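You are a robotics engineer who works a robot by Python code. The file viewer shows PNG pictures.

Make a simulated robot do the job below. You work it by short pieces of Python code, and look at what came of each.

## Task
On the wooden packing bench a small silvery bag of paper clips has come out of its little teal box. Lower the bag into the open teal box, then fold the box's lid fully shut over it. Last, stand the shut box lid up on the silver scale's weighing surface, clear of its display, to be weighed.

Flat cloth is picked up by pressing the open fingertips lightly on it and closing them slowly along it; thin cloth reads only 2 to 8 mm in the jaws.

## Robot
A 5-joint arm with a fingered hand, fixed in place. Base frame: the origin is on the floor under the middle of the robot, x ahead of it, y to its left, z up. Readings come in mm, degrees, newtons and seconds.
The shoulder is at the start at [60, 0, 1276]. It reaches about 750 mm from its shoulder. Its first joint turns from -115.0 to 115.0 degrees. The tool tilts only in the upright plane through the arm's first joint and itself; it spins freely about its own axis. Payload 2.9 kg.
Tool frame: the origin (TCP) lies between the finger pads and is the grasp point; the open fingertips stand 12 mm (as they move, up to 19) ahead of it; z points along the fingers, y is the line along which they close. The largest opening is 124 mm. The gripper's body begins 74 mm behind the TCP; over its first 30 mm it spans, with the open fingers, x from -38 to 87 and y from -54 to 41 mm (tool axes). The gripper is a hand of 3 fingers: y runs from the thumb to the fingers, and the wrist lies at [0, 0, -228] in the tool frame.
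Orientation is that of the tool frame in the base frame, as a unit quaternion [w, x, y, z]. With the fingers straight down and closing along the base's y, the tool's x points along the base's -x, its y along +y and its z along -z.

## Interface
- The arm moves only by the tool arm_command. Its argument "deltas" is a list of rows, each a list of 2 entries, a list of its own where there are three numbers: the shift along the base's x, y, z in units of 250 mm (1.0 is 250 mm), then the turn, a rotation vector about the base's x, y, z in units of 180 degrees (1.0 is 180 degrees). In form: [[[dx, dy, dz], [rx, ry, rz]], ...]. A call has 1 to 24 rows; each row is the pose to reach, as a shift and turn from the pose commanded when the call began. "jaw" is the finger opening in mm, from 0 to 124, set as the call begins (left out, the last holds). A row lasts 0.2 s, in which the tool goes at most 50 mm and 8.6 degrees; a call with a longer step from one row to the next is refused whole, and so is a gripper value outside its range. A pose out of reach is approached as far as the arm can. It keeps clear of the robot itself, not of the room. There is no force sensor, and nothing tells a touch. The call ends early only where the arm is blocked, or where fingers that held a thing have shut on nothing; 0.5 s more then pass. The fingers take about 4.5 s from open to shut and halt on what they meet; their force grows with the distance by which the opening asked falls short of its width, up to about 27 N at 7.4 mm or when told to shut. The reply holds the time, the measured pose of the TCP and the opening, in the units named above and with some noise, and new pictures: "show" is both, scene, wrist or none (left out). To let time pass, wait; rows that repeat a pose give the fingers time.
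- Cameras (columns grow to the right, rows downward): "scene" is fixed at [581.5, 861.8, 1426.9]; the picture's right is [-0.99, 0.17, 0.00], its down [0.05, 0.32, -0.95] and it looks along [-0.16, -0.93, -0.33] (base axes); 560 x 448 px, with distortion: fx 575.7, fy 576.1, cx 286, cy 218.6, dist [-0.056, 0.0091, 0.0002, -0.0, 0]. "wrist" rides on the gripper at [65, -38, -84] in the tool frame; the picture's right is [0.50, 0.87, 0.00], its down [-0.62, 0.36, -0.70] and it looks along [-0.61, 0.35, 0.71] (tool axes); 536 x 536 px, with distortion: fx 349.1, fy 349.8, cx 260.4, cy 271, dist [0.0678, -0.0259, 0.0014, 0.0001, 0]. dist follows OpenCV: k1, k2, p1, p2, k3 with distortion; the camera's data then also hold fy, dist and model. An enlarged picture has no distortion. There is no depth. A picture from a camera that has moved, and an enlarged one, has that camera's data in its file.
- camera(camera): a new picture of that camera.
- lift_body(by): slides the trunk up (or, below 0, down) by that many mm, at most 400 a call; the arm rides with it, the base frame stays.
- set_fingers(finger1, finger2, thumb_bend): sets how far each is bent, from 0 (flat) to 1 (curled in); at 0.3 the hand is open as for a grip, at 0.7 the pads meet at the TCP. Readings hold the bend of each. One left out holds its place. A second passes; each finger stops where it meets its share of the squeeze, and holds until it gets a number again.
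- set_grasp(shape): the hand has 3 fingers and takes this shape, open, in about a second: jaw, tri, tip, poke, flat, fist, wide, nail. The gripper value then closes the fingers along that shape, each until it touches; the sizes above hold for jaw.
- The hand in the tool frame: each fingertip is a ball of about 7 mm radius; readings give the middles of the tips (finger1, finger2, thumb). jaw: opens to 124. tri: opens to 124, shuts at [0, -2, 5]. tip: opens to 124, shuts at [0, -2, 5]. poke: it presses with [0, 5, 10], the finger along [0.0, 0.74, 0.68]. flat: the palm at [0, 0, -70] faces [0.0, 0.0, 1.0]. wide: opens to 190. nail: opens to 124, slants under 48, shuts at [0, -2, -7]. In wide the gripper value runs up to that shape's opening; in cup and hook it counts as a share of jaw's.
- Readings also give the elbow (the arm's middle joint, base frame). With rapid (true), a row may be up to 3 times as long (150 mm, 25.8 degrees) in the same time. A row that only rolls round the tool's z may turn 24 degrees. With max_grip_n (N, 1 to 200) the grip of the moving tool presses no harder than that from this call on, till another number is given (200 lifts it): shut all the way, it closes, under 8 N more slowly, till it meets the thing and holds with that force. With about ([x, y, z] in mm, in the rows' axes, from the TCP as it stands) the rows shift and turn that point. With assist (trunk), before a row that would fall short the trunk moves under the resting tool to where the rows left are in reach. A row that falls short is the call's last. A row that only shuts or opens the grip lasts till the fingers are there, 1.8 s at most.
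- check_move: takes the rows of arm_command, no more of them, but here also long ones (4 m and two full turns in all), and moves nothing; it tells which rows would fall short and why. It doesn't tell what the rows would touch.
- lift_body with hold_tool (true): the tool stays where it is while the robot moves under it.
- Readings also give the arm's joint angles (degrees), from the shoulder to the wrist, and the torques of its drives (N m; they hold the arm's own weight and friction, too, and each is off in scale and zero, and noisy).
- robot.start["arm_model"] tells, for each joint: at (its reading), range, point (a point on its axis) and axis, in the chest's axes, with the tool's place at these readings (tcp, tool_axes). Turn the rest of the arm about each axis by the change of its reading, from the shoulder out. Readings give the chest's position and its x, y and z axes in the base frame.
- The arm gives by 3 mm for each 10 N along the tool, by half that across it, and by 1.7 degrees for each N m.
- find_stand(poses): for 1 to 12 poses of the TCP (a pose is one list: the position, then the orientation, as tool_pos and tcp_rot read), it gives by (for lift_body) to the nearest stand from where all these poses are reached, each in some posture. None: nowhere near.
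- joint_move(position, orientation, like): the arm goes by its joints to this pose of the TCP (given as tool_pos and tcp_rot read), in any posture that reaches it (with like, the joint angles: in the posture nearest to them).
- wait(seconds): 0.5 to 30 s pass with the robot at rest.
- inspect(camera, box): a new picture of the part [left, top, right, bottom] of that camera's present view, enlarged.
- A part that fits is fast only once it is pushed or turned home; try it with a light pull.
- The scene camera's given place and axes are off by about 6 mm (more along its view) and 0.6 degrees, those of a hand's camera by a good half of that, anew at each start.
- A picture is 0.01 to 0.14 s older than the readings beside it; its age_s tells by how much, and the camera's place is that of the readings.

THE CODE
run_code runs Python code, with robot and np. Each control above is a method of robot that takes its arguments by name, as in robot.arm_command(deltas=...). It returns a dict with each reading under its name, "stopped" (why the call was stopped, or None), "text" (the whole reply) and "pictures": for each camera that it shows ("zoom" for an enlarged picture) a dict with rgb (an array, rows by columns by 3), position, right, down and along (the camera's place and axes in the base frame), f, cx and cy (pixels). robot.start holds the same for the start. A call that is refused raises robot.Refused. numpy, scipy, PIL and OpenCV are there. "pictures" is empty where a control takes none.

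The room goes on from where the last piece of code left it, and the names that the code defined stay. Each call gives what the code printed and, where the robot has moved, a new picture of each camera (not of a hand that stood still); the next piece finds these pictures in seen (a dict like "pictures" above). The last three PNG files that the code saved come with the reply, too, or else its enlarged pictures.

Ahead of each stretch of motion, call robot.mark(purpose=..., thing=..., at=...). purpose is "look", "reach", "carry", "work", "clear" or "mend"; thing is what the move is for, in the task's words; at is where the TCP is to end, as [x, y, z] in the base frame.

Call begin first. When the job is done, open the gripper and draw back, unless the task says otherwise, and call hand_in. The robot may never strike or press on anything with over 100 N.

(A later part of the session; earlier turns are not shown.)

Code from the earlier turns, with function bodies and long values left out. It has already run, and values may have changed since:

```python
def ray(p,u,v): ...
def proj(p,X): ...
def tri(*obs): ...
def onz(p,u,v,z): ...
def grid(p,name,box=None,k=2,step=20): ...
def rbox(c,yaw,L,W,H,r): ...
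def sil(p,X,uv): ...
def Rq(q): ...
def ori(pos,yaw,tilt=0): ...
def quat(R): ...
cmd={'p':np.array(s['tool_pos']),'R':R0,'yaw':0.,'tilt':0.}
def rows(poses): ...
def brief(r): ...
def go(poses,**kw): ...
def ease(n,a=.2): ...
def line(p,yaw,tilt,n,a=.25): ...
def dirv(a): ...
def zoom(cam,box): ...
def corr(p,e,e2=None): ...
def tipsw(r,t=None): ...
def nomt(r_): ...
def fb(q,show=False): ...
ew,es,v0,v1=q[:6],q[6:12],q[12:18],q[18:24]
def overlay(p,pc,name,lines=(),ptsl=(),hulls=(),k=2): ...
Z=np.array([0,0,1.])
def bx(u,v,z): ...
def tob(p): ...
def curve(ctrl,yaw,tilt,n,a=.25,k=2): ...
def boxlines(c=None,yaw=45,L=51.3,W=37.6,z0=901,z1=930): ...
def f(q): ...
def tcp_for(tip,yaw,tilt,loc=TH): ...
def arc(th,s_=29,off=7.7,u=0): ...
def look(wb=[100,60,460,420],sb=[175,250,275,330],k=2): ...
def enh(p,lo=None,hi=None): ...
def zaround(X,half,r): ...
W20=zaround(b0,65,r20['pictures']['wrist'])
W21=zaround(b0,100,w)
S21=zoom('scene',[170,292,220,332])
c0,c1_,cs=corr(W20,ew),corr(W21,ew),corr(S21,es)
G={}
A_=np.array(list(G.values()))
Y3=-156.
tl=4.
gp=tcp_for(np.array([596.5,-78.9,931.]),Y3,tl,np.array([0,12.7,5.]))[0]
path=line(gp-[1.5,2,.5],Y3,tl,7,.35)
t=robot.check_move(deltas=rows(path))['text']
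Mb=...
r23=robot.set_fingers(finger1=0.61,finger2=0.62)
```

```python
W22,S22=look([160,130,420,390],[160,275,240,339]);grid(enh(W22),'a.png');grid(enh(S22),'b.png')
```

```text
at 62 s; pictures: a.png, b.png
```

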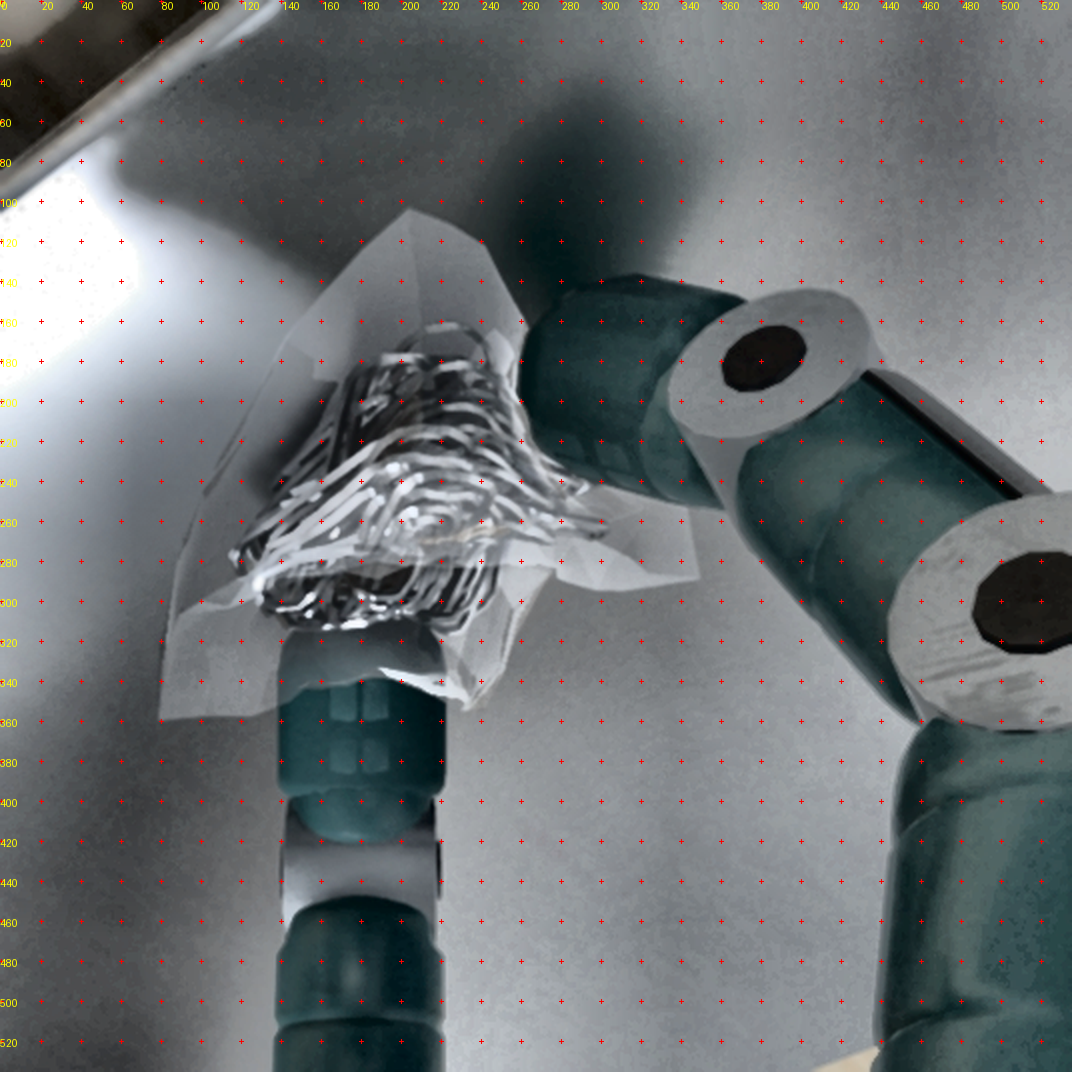

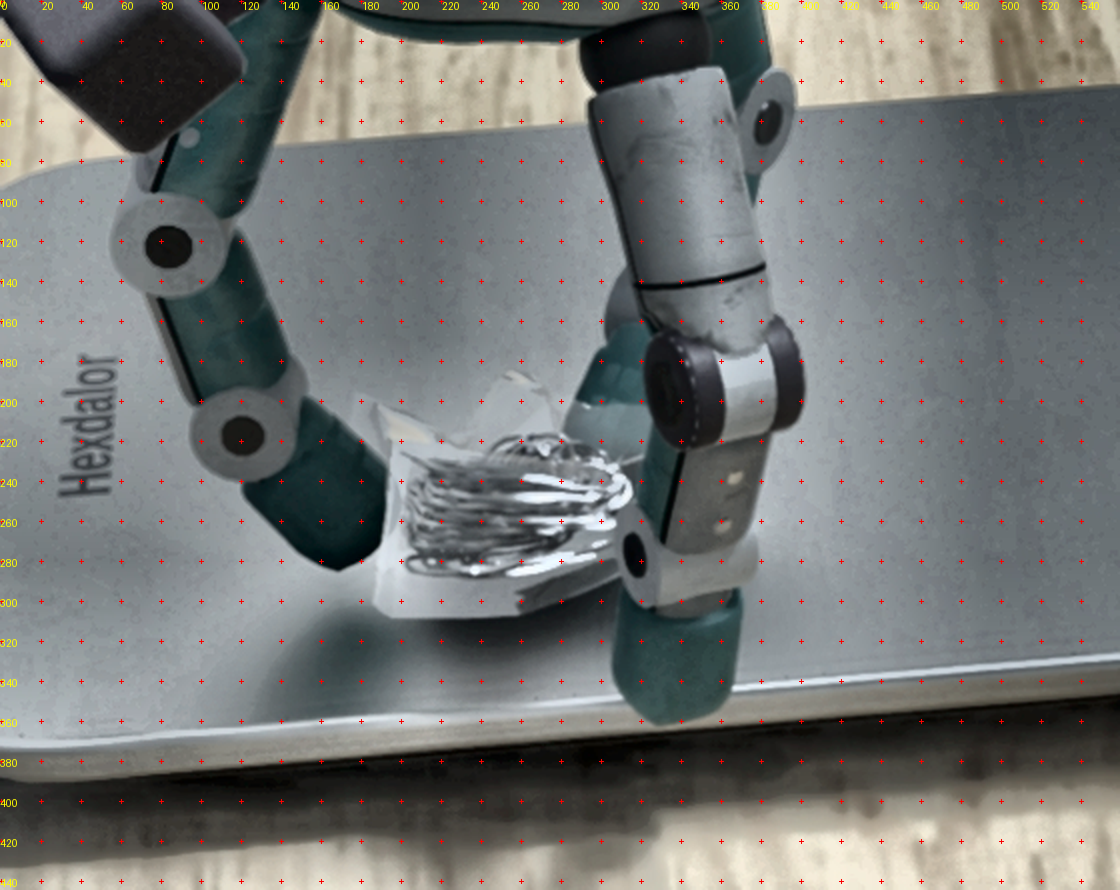

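```python
robot.mark(purpose='mend',thing='bag of paper clips',at=bx(0,-12,943).tolist())
r24=go(curve([cmd['p']+[0,0,18],cmd['p']+[-8,-8,32]],Y3,4,6,.4),show='both')
W24,S24=look([160,130,420,390],[165,260,245,324]);grid(enh(W24),'a.png');grid(enh(S24),'b.png')
```

```text
{'stopped': None, 'clock': 63.5, 'tool_pos': [581.2, -76.2, 966.2], 'tcp_rot': [0.012, 0.978, 0.208, 0.033], 'width': 41.8, 'bend': [0.61, 0.62, 0.47], 'fingertips': [[18.0, 11.0, 5.2], [-16.3, 9.4, 5.2], [-0.5, -43.0, 5.3]], 'joint angles': [8.4, 70.0, 0.0, 41.4, 0.0, 64.5, 57.5], 'joint torques': [0.3, -11.32, 0.21, -2.65, 0.03, -0.12, -0.02], 'chest position': [2.6, 1.0, 1176.1]}
cmd [581.5 -77.3 965. ] -156.0 4.0
at 64 s; pictures: scene, wrist, a.png, b.png
```

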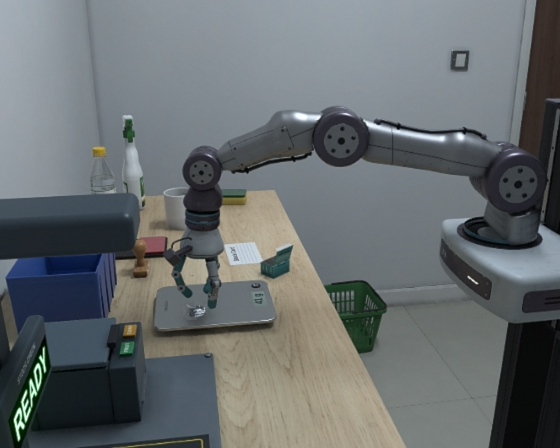

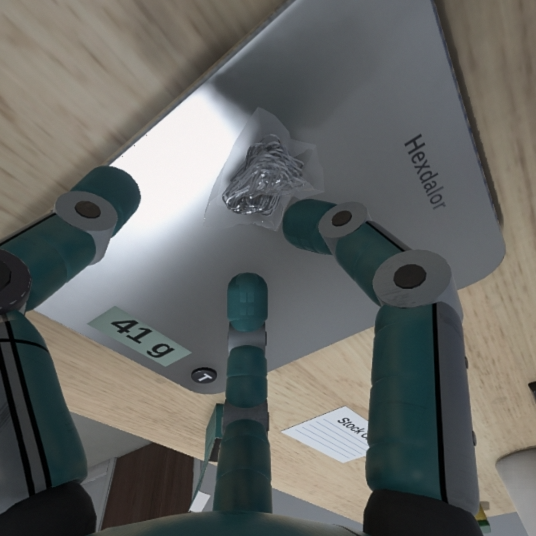

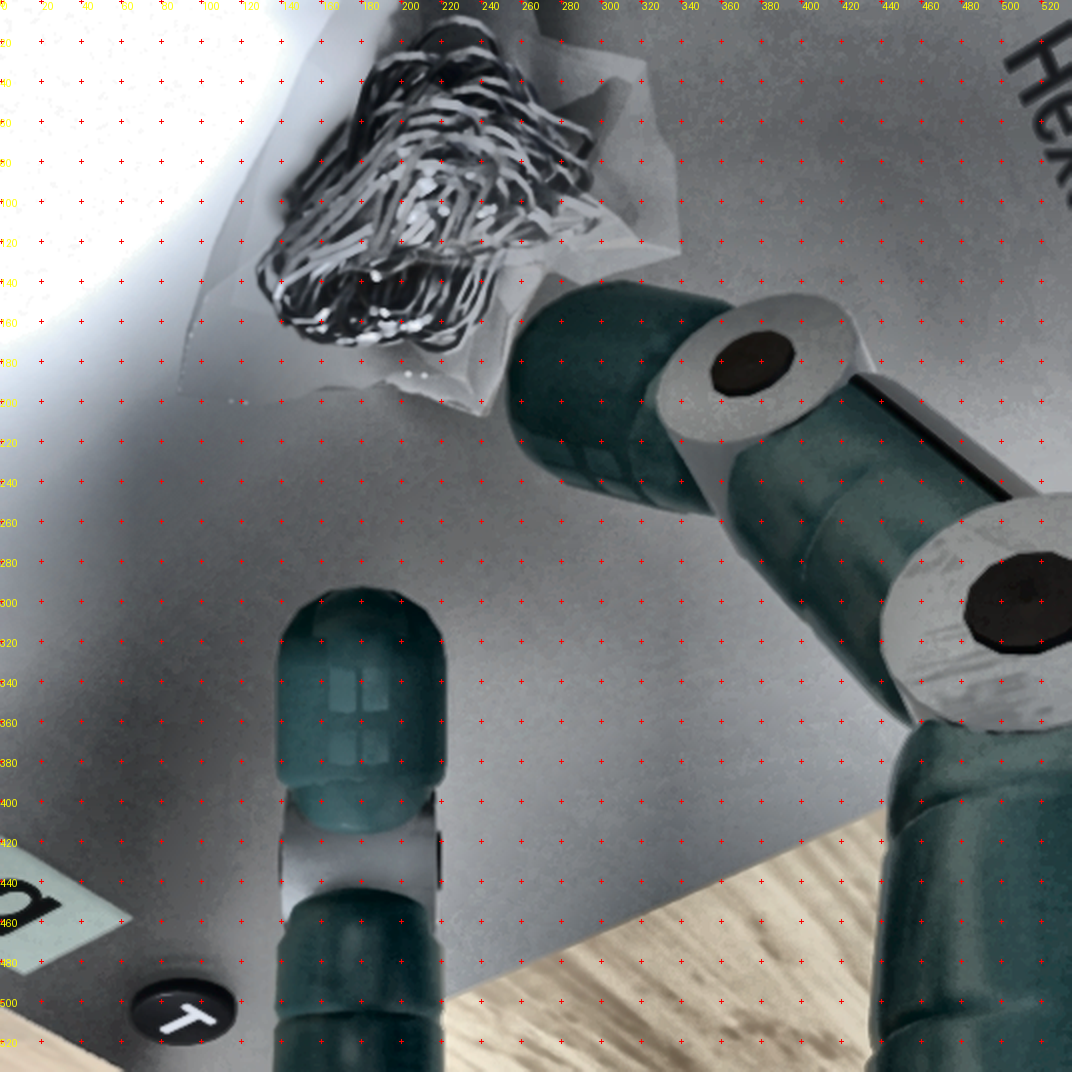

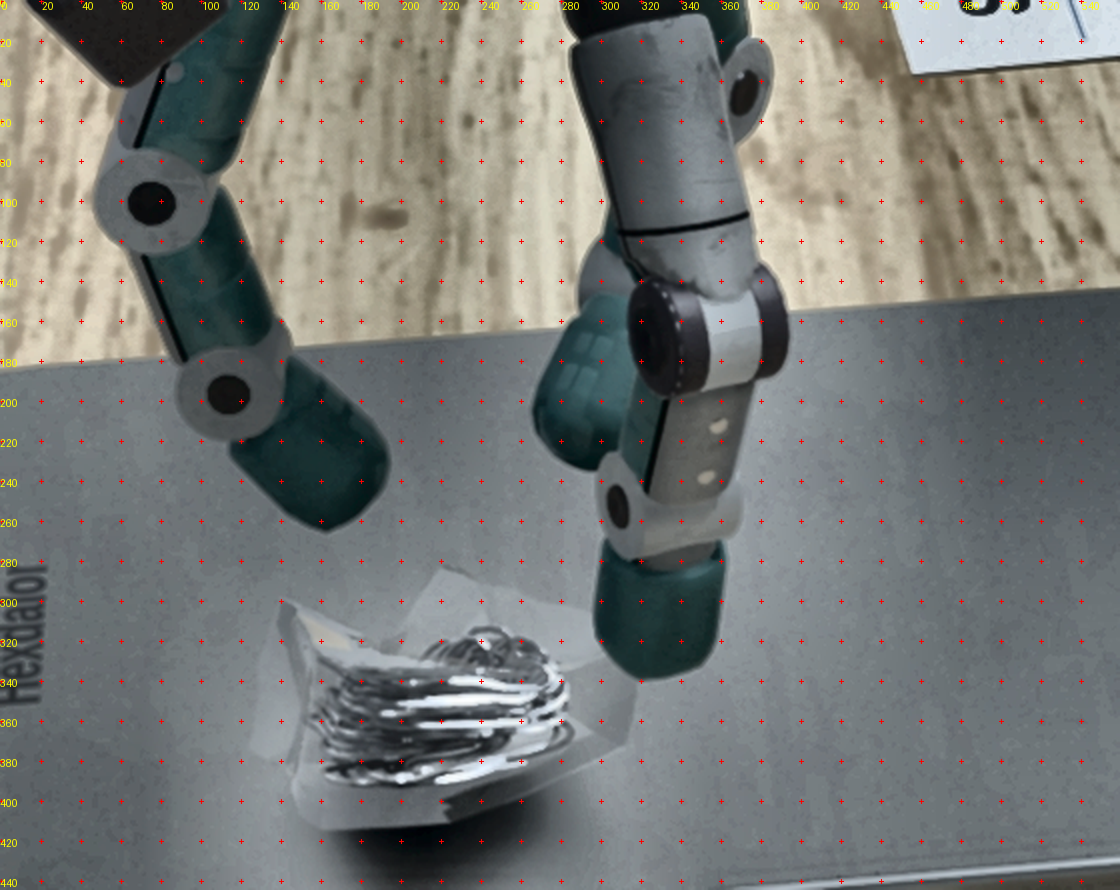

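```python
W24=zoom('wrist',[175,80,355,260]);S24=zoom('scene',[172,292,222,332]);grid(enh(W24),'a.png');grid(enh(S24),'b.png')
```

```text
at 64 s; pictures: a.png, b.png
```

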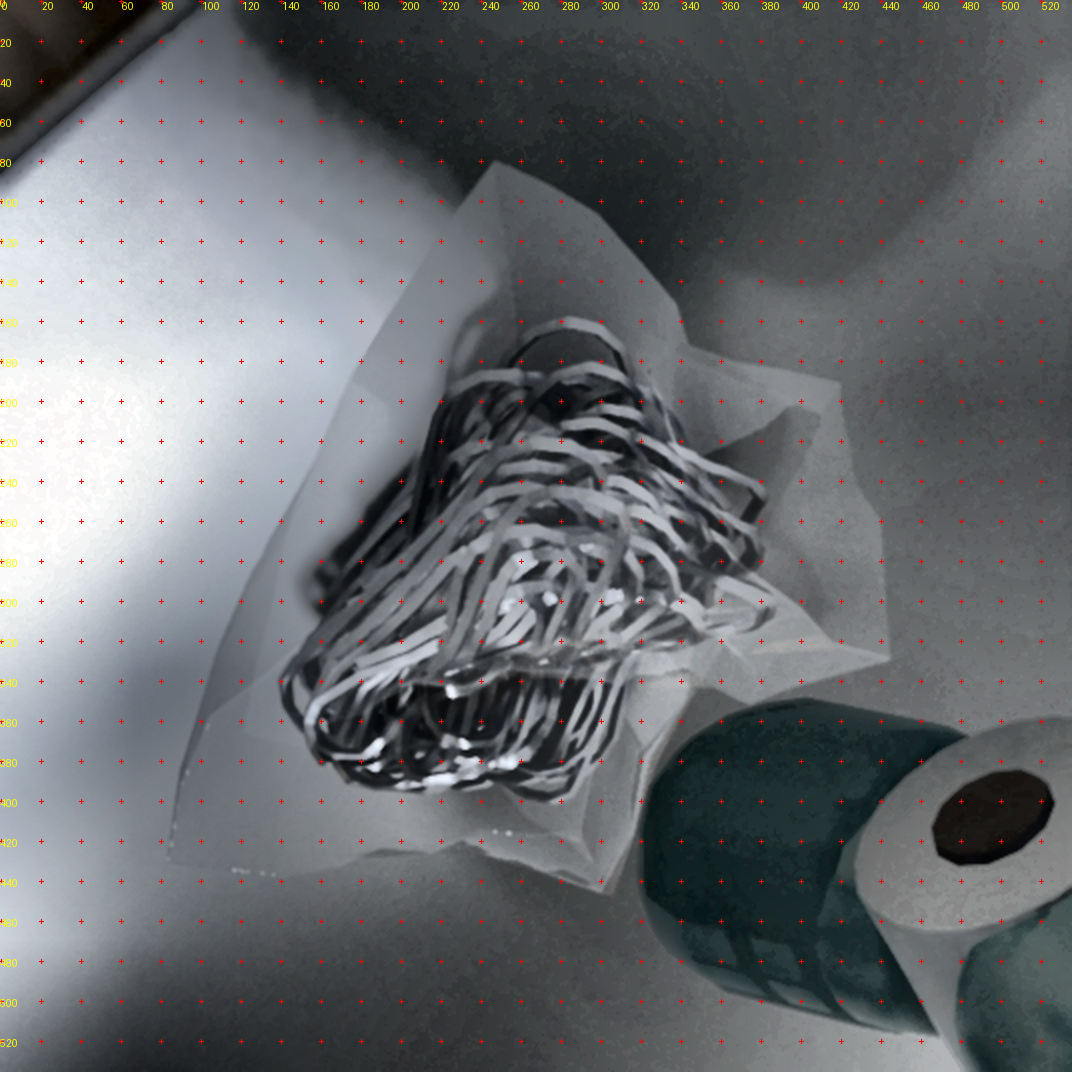

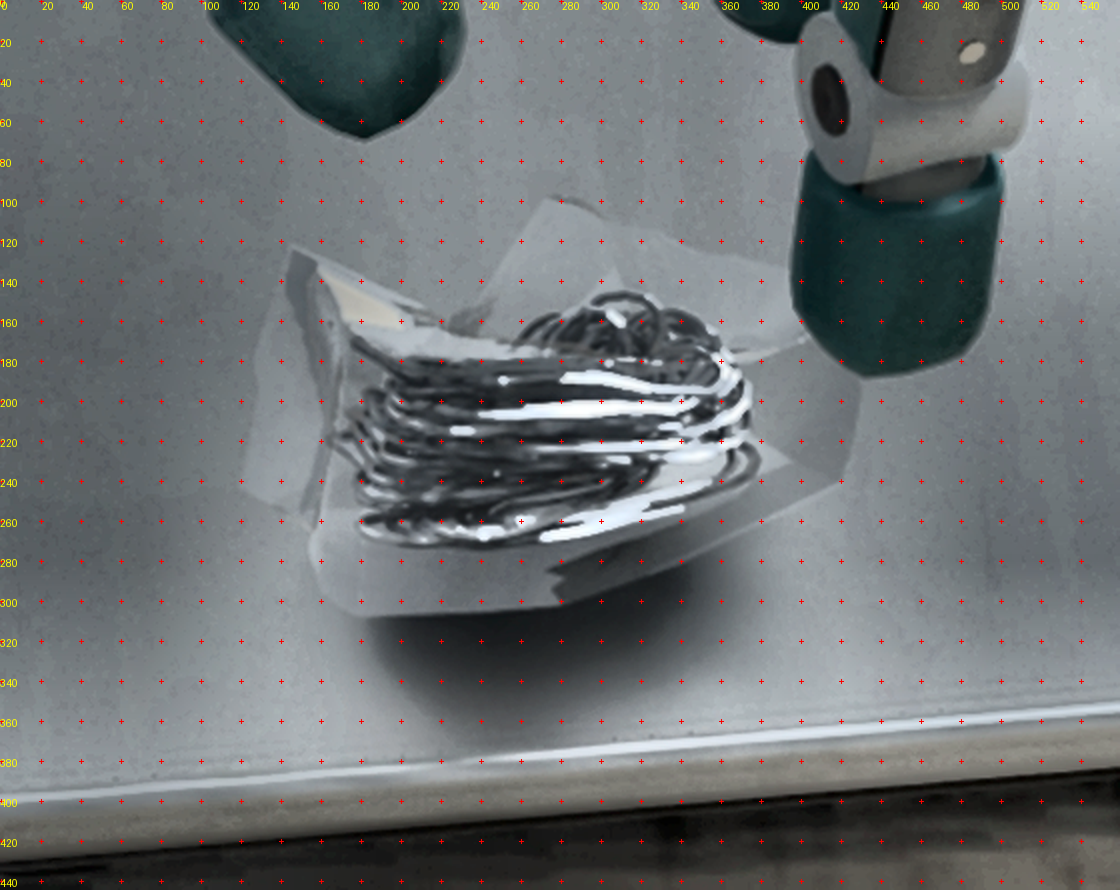

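```python
cw,cs=corr(W24,ew),corr(S24,es);G={}
for n_,a,c in [('c1',(247,80),(181,308)),('c2',(419,190),(120,243)),('c3',(444,329),(146,122)),('c4',(84,429),(425,146)),('c5',(303,445),(274,98)),('c6',(122,365),(419,240)),('c8',(375,351),(215,158)),('mid',(175,188),(277,301)),('notch',(343,171),(160,258))]:
    x,e=tri((cw,*a),(cs,*c));G[n_]=x;print(n_,x,e)
A_=np.array(list(G.values()))
for a in range(18,40,3):
    u=A_@dirv(a);v=A_@dirv(a-90);c=(u.max()+u.min())/2*dirv(a)+(v.max()+v.min())/2*dirv(a-90)
    print(a,np.ptp(u).round(1),np.ptp(v).round(1),c.round(1))
for tl in (1.5,2,2.5,3):
    gp=tcp_for(np.array([592,-78.,928.]),-153,tl,np.array([0,9,5.]))[0]
    print(tl,robot.check_move(deltas=rows(line(gp,-153,tl,6)))['text'])
```

```text
c1 [606.5 -53.8 922.7] [0.5, 0.5]
c2 [616.1 -78.1 922.1] [0.4, 0.4]
c3 [611.  -87.2 938.9] [0.5, 0.5]
c4 [566.3 -71.4 938.6] [0.6, 0.6]
c5 [589.2 -89.2 940.9] [0.6, 0.6]
c6 [568.  -76.1 919.1] [0.6, 0.6]
c8 [600.5 -90.6 929.5] [0.7, 0.7]
mid [591.1 -60.  919.2] [0.2, 0.2]
notch [609.7 -69.6 923.4] [0.5, 0.5]
18 45.3 33.2 [591.6 -76.1   0. ]
21 44.2 32.8 [592.  -76.9   0. ]
24 44.2 32.9 [592.7 -77.3   0. ]
27 44.4 34.4 [593.3 -76.9   0. ]
30 44.5 36.0 [593.8 -76.3   0. ]
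33 44.4 37.6 [594.2 -75.7   0. ]
36 44.3 39.1 [594.6 -75.    0. ]
39 44.0 40.4 [594.8 -74.3   0. ]
1.5 every row is in reach
fingertips at the last pose, as now bent (base frame): [[609.0, -71.0, 928.0], [577.0, -86.0, 928.0], [569.0, -31.0, 927.0]]
2 every row is in reach
fingertips at the last pose, as now bent (base frame): [[609.0, -71.0, 929.0], [577.0, -86.0, 928.0], [569.0, -31.0, 927.0]]
2.5 every row is in reach
fingertips at the last pose, as now bent (base frame): [[609.0, -71.0, 929.0], [577.0, -86.0, 927.0], [569.0, -31.0, 927.0]]
3 every row is in reach
fingertips at the last pose, as now bent (base frame): [[609.0, -71.0, 929.0], [577.0, -86.0, 927.0], [569.0, -31.0, 926.0]]
at 64 s; pictures: scene, wrist
```

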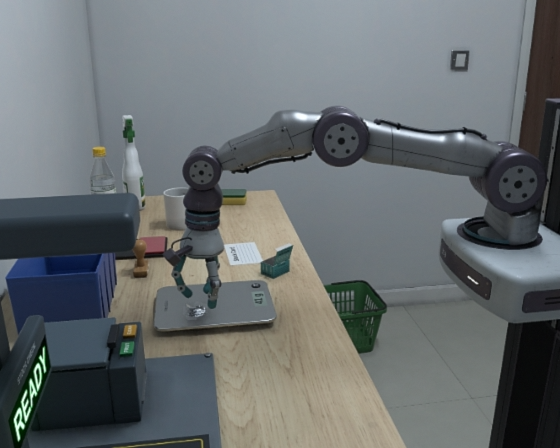

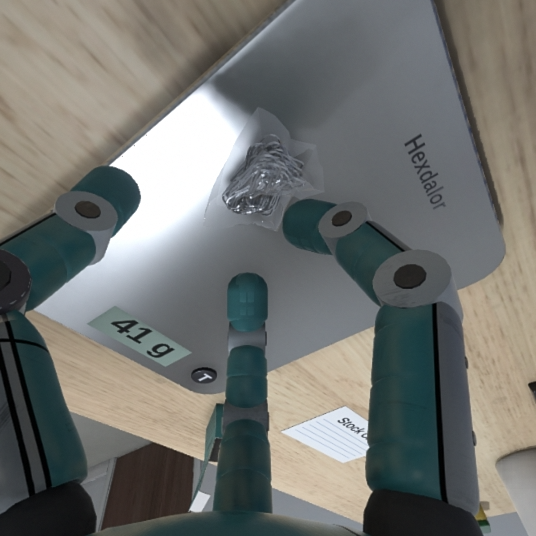

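```python
tl=2.
bc2=np.array([592.7,-77.3,0])
gp=tcp_for(bc2-1*dirv(24)-3*dirv(-66)+928.3*Z,Y3,tl,np.array([0,9,5.]))[0];print(gp)
robot.mark(purpose='mend',thing='bag of paper clips',at=gp.tolist())
e_=gp-[.3,.8,1.0]
path=curve([e_+[0,0,26],e_],Y3,tl,9,.4)
r25=go(path,jaw=68,show='both')
print(((tipsw(r25)-bc2)@Mb).round(1))
W22,S22=look([60,100,420,460],[160,270,280,366]);grid(enh(W22),'a.png');grid(enh(S22),'b.png')
```

```text
[586.73531986 -66.72261955 933.1341536 ]
{'stopped': None, 'clock': 65.5, 'tool_pos': [587.0, -67.0, 932.7], 'tcp_rot': [0.008, 0.978, 0.208, 0.017], 'width': 67.0, 'bend': [0.48, 0.48, 0.49], 'fingertips': [[34.9, 20.0, 5.4], [-34.8, 20.4, 4.9], [0.3, -40.9, 4.7]], 'joint angles': [7.3, 79.7, 0.0, 27.4, 0.0, 70.7, 58.7], 'joint torques': [0.31, -11.74, 0.13, -2.61, 0.01, -0.14, -0.02], 'chest position': [2.7, 1.0, 1176.1]}
cmd [586.4 -67.5 932.1] -156.0 2.0
[[ 34.    8.4 928.8]
 [-35.7   8.8 927.2]
 [ -0.6 -52.5 927.1]]
at 66 s; pictures: scene, wrist, a.png, b.png
```

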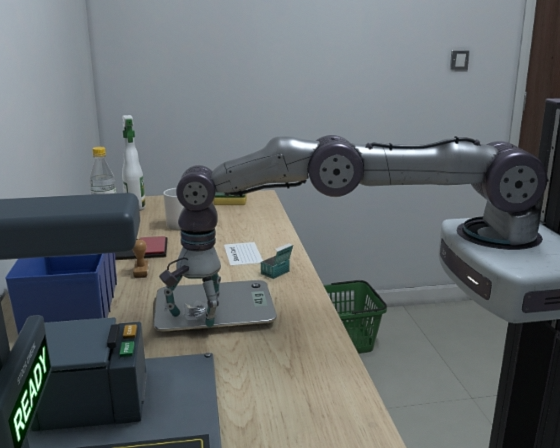

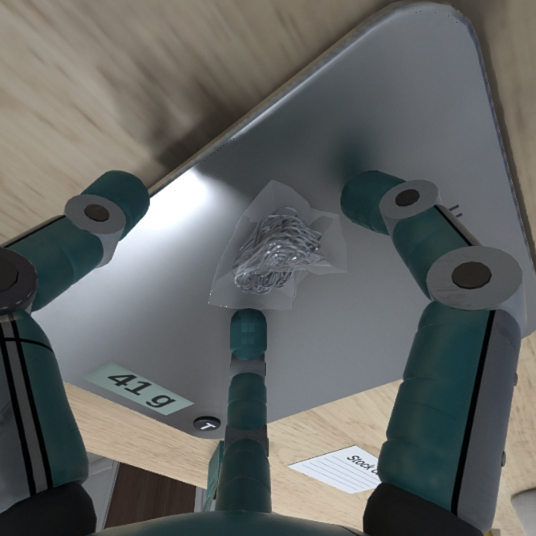

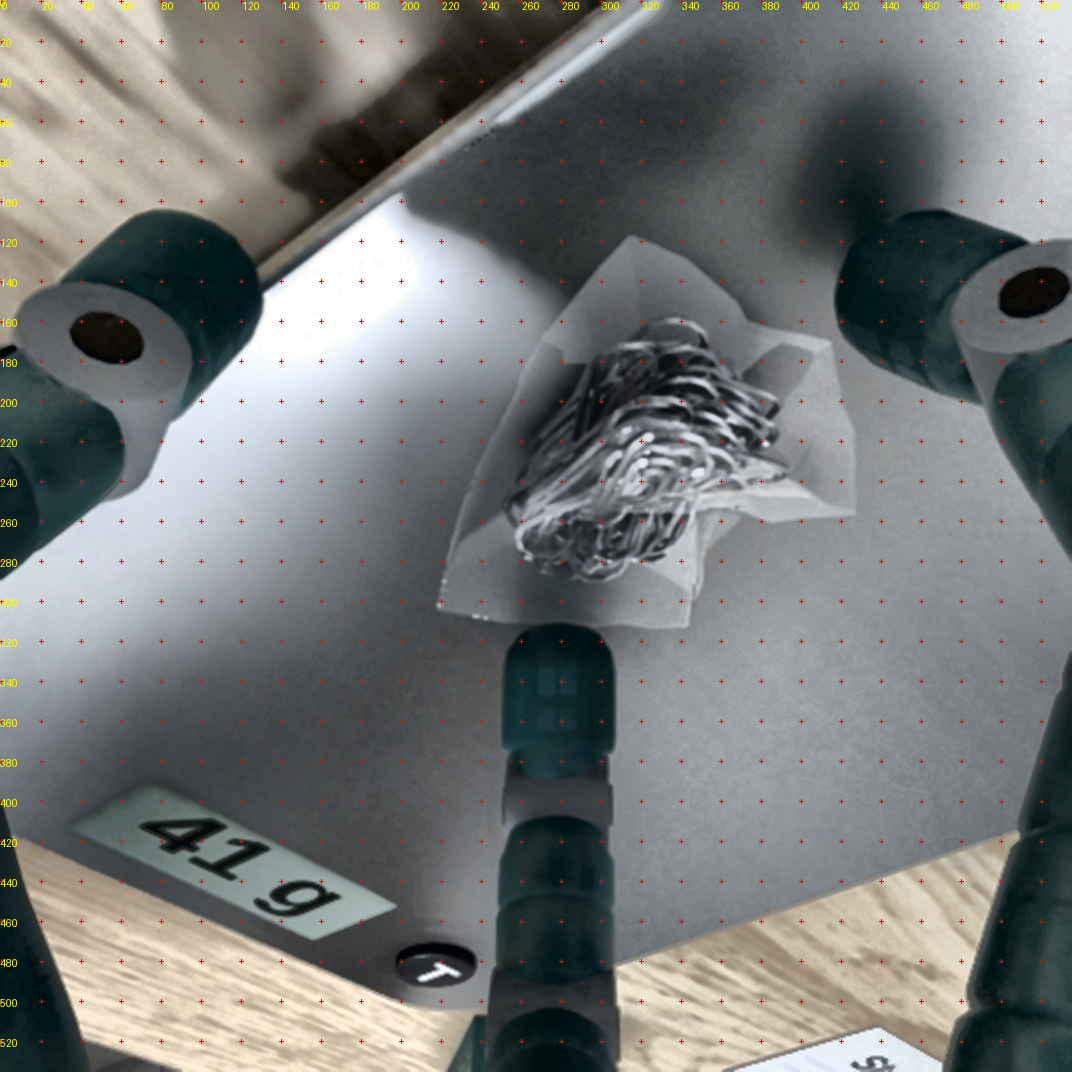

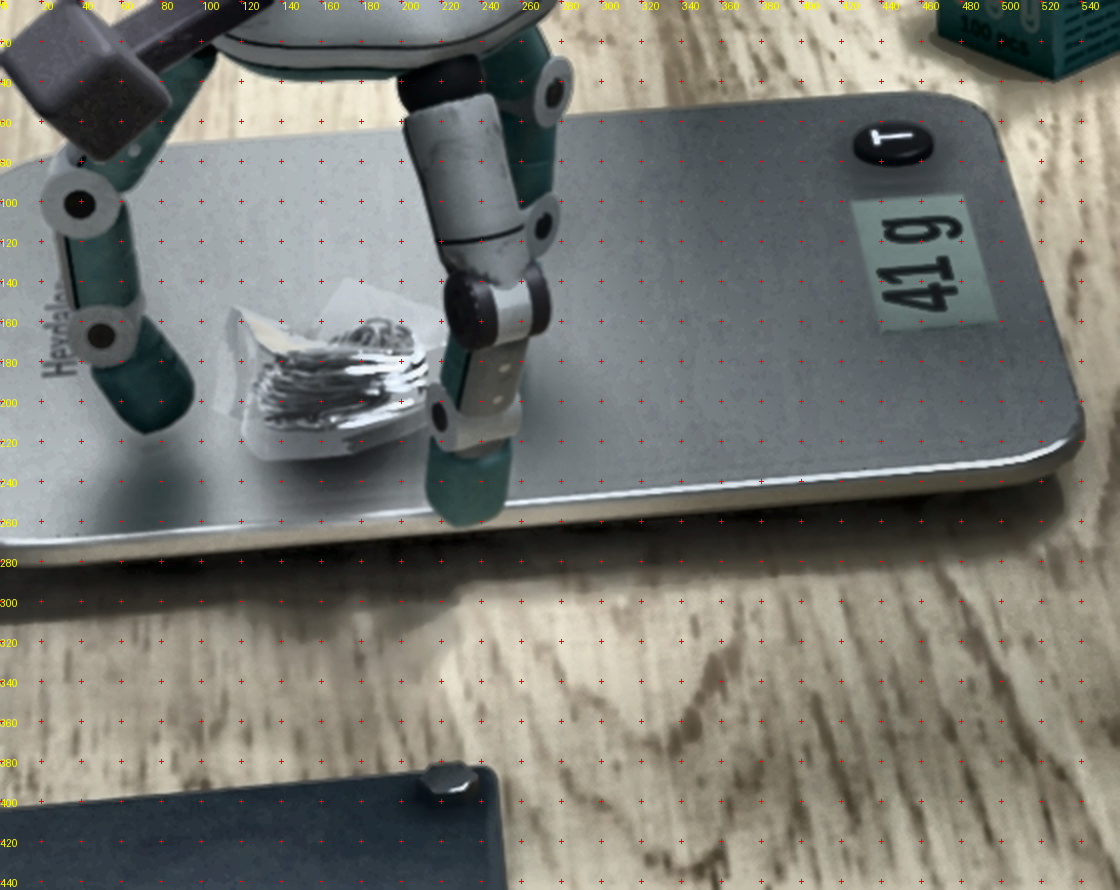

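```python
r26=robot.set_fingers(finger1=0.65,finger2=0.65);brief(r26)
```

```text
{'stopped': None, 'clock': 66.8, 'tool_pos': [586.6, -68.7, 933.8], 'tcp_rot': [0.007, 0.978, 0.208, 0.017], 'width': 46.5, 'bend': [0.54, 0.5, 0.49], 'fingertips': [[26.4, 15.2, 6.4], [-32.4, 18.4, 8.0], [-0.1, -40.1, 5.1]], 'joint angles': [7.4, 79.7, 0.0, 27.1, 0.0, 71.1, 58.6], 'joint torques': [-0.31, -10.14, 0.16, -1.75, 0.01, -0.16, -0.01], 'chest position': [1.1, -0.5, 1177.1]}
at 67 s; pictures: scene, wrist
```

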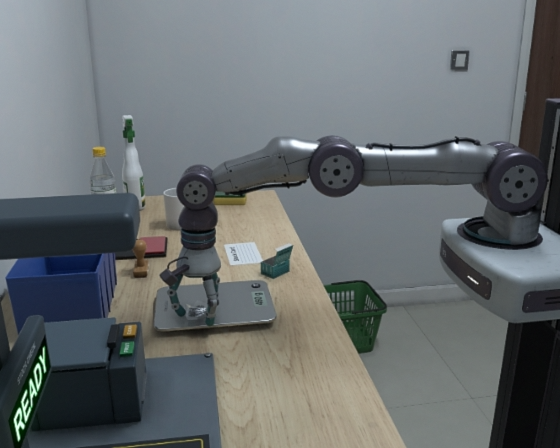

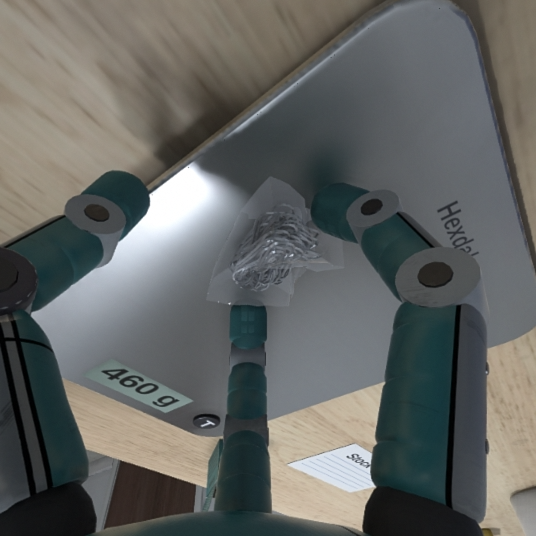

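```python
W22,S22=look([60,100,420,460],[160,275,240,339]);grid(enh(W22),'a.png');grid(enh(S22),'b.png')
```

```text
at 68 s; pictures: a.png, b.png
```

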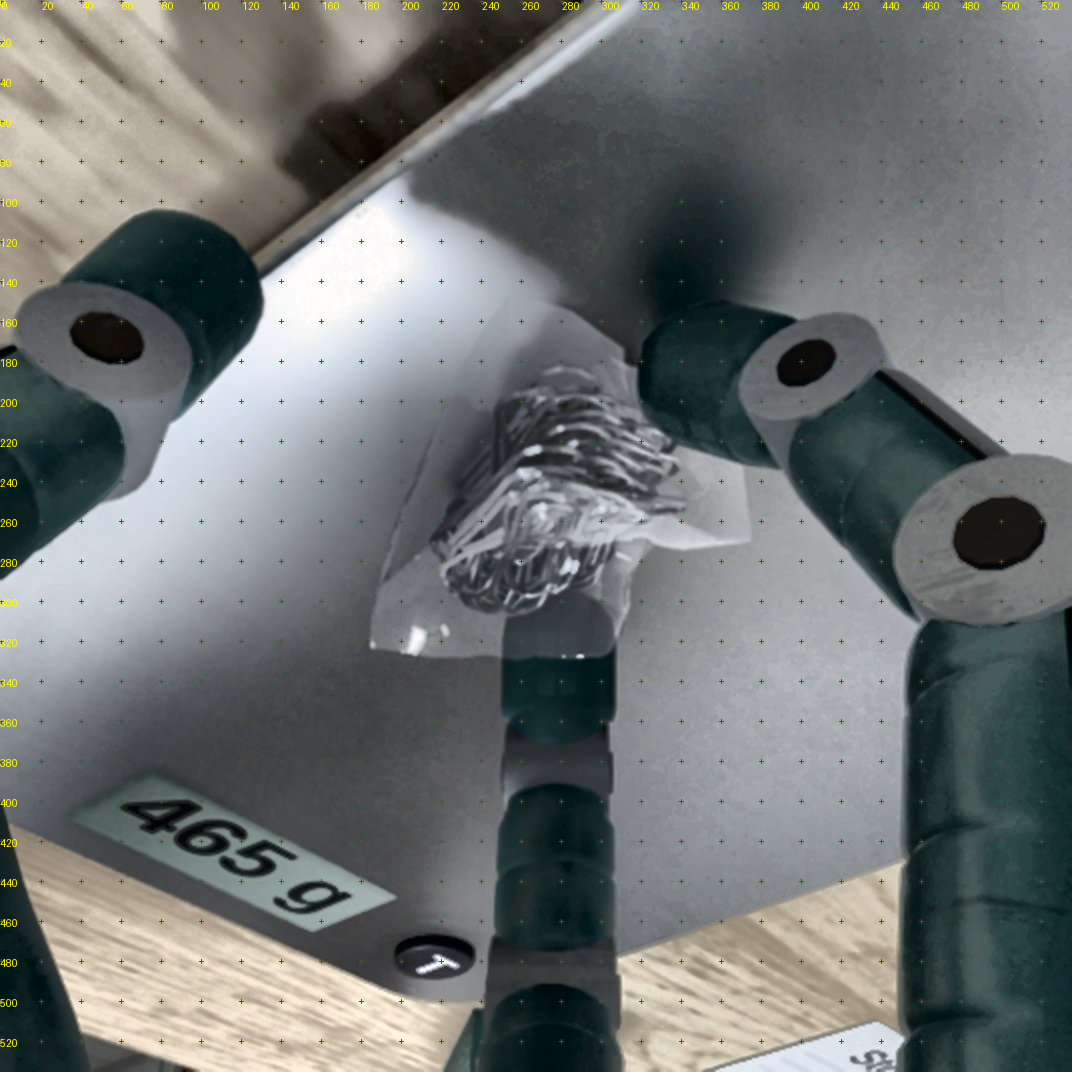

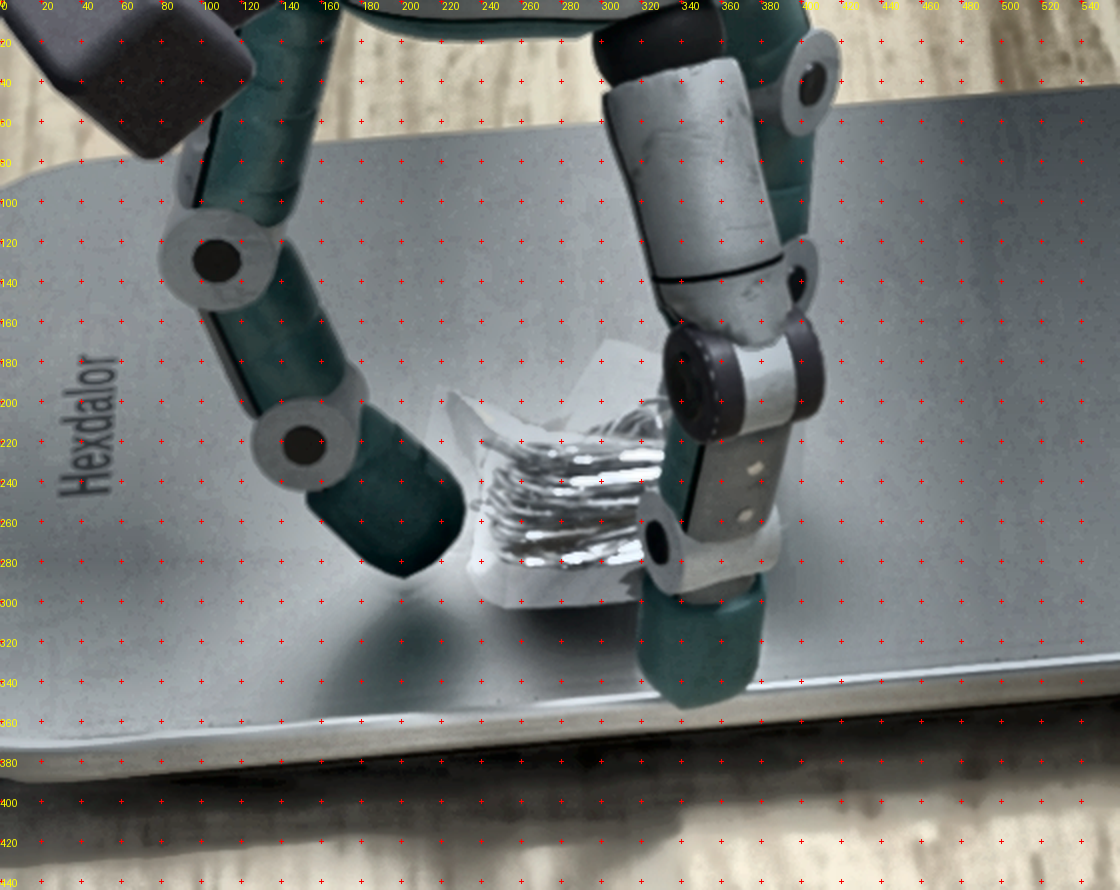

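```python
cw,cs=corr(W22,ew),corr(S22,es);G={}
for n_,a,c in [('c1',(255,146),(250,303)),('c3',(375,269),(223,194)),('c5',(305,325),(303,168))]:
    x,e=tri((cw,*a),(cs,*c));G[n_]=x;print(n_,x,e)
G['c4']=onz(cw,184,323,938.6);G['c6']=onz(cw,215,278,920);G['mid']=onz(cw,226,195,920)
Rt=Rq(r26['tcp_rot'])
for k,v in G.items(): print(k,v,Rt.inv().apply(v-r26['tool_pos']).round(1))
print(np.degrees(np.arctan2(*(G['c1']-G['c4'])[1::-1])))
```

```text
c1 [593.  -52.4 924.3] [0.4, 0.4]
c3 [599.1 -87.7 937.1] [1.0, 1.0]
c5 [577.9 -90.5 941.1] [1.1, 1.1]
c1 [593.  -52.4 924.3] [ 12.2 -12.5   9.6]
c3 [599.1 -87.7 937.1] [ 3.8 22.5 -2.7]
c5 [577.9 -90.5 941.1] [-16.6  16.5  -7.5]
c4 [555.1 -73.2 938.6] [-30.4  -8.6  -5.9]
c6 [557.1 -79.8 920. ] [-31.9  -2.1  12.8]
mid [577.9 -60.5 920. ] [ -5.  -11.3  13.4]
28.758537776957745
at 68 s; pictures: none, as the robot has not moved
```

```python
Y4=-160.
cen=np.array(r26['tool_pos'])+Rt.apply([-9,1.2,5]);cen[2]=929.6
gp=tcp_for(cen,Y4,1.,np.array([0,7.3,5.]))[0];print(gp)
e_=gp-[.4,.5,.2]
p0=cmd['p'].copy()
path=[(np.r_[(p0+(e_-p0)*e)[:2],z],Y3+(Y4-Y3)*e,2-e) for e,z in zip([0.,.12,.35,.62,.87,1],[934,935,935,935,e_[2],e_[2]])]
r27=go(path,jaw=53,show='both')
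W22,S22=look([60,100,420,460],[170,275,280,363]);grid(enh(W22),'a.png');grid(enh(S22),'b.png')
```

```text
[576.46979567 -66.62175923 934.54070608]
{'stopped': None, 'clock': 69.5, 'tool_pos': [576.9, -66.8, 934.3], 'tcp_rot': [0.003, 0.985, 0.175, 0.009], 'width': 52.3, 'bend': [0.53, 0.53, 0.53], 'fingertips': [[28.3, 17.4, 5.0], [-29.3, 17.0, 5.1], [-0.1, -34.1, 4.8]], 'joint angles': [7.5, 75.6, 0.0, 36.2, 0.0, 67.1, 62.4], 'joint torques': [0.25, -11.42, 0.28, -2.74, 0.02, -0.09, -0.02], 'chest position': [1.4, 0.2, 1175.8]}
cmd [576.1 -67.1 934.3] -160.0 1
at 70 s; pictures: scene, wrist, a.png, b.png
```

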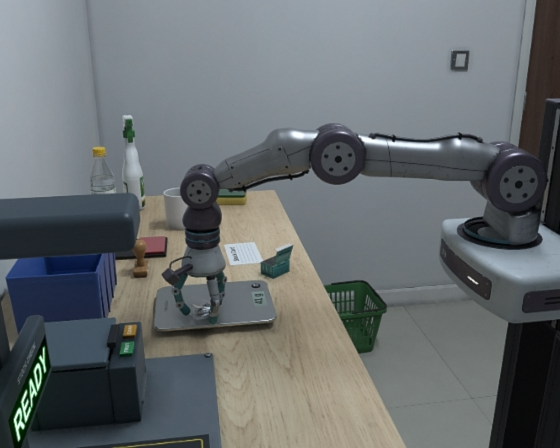

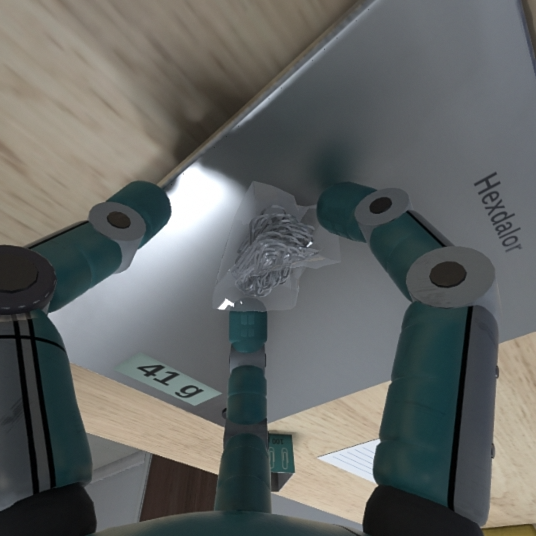

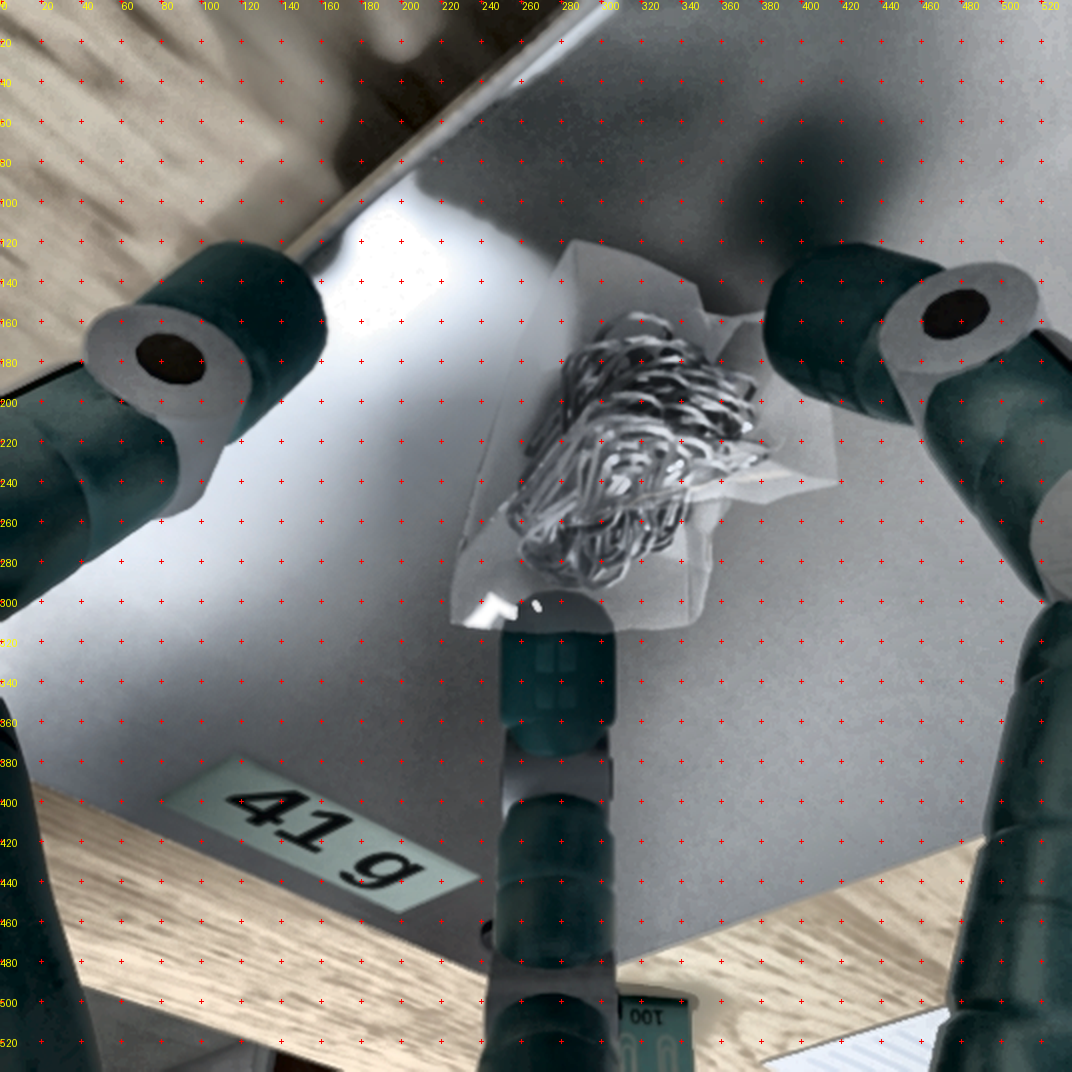

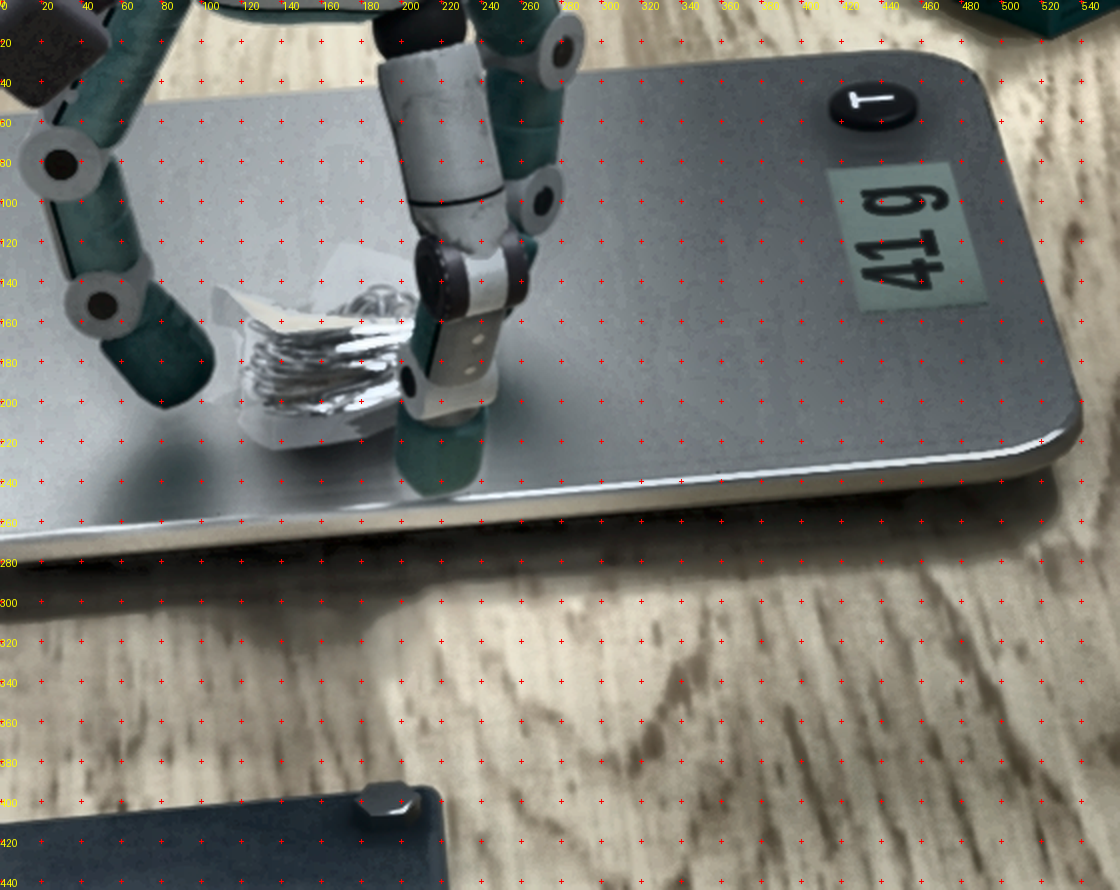

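```python
r28=robot.set_fingers(finger1=0.65,finger2=0.65);brief(r28)
```

```text
{'stopped': None, 'clock': 70.8, 'tool_pos': [577.0, -66.9, 934.2], 'tcp_rot': [0.003, 0.985, 0.175, 0.009], 'width': 34.0, 'bend': [0.59, 0.58, 0.53], 'fingertips': [[19.8, 10.9, 7.1], [-21.1, 12.6, 6.5], [-0.1, -34.1, 4.8]], 'joint angles': [7.5, 75.6, 0.0, 36.1, 0.0, 67.2, 62.4], 'joint torques': [0.19, -11.7, 0.13, -2.36, 0.0, -0.15, -0.03], 'chest position': [1.4, 0.2, 1175.8]}
at 71 s; pictures: scene, wrist
```

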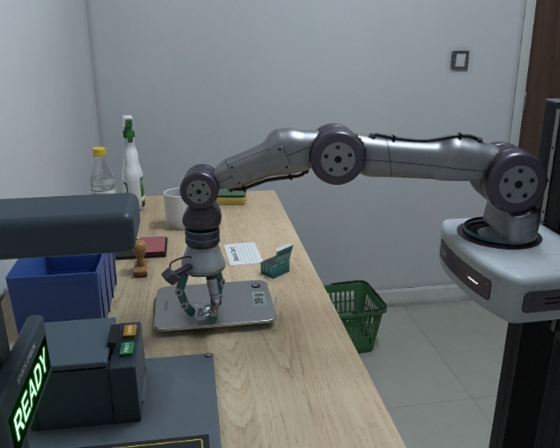

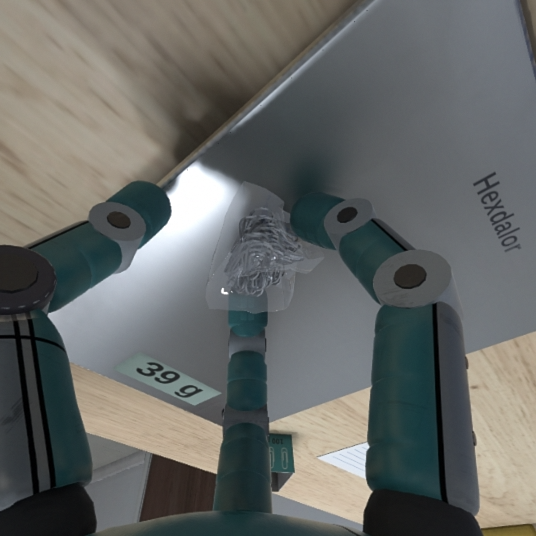

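```python
W22,S22=look([60,100,420,460],[170,275,250,339]);grid(enh(W22),'a.png');grid(enh(S22),'b.png')
```

```text
at 72 s; pictures: a.png, b.png
```

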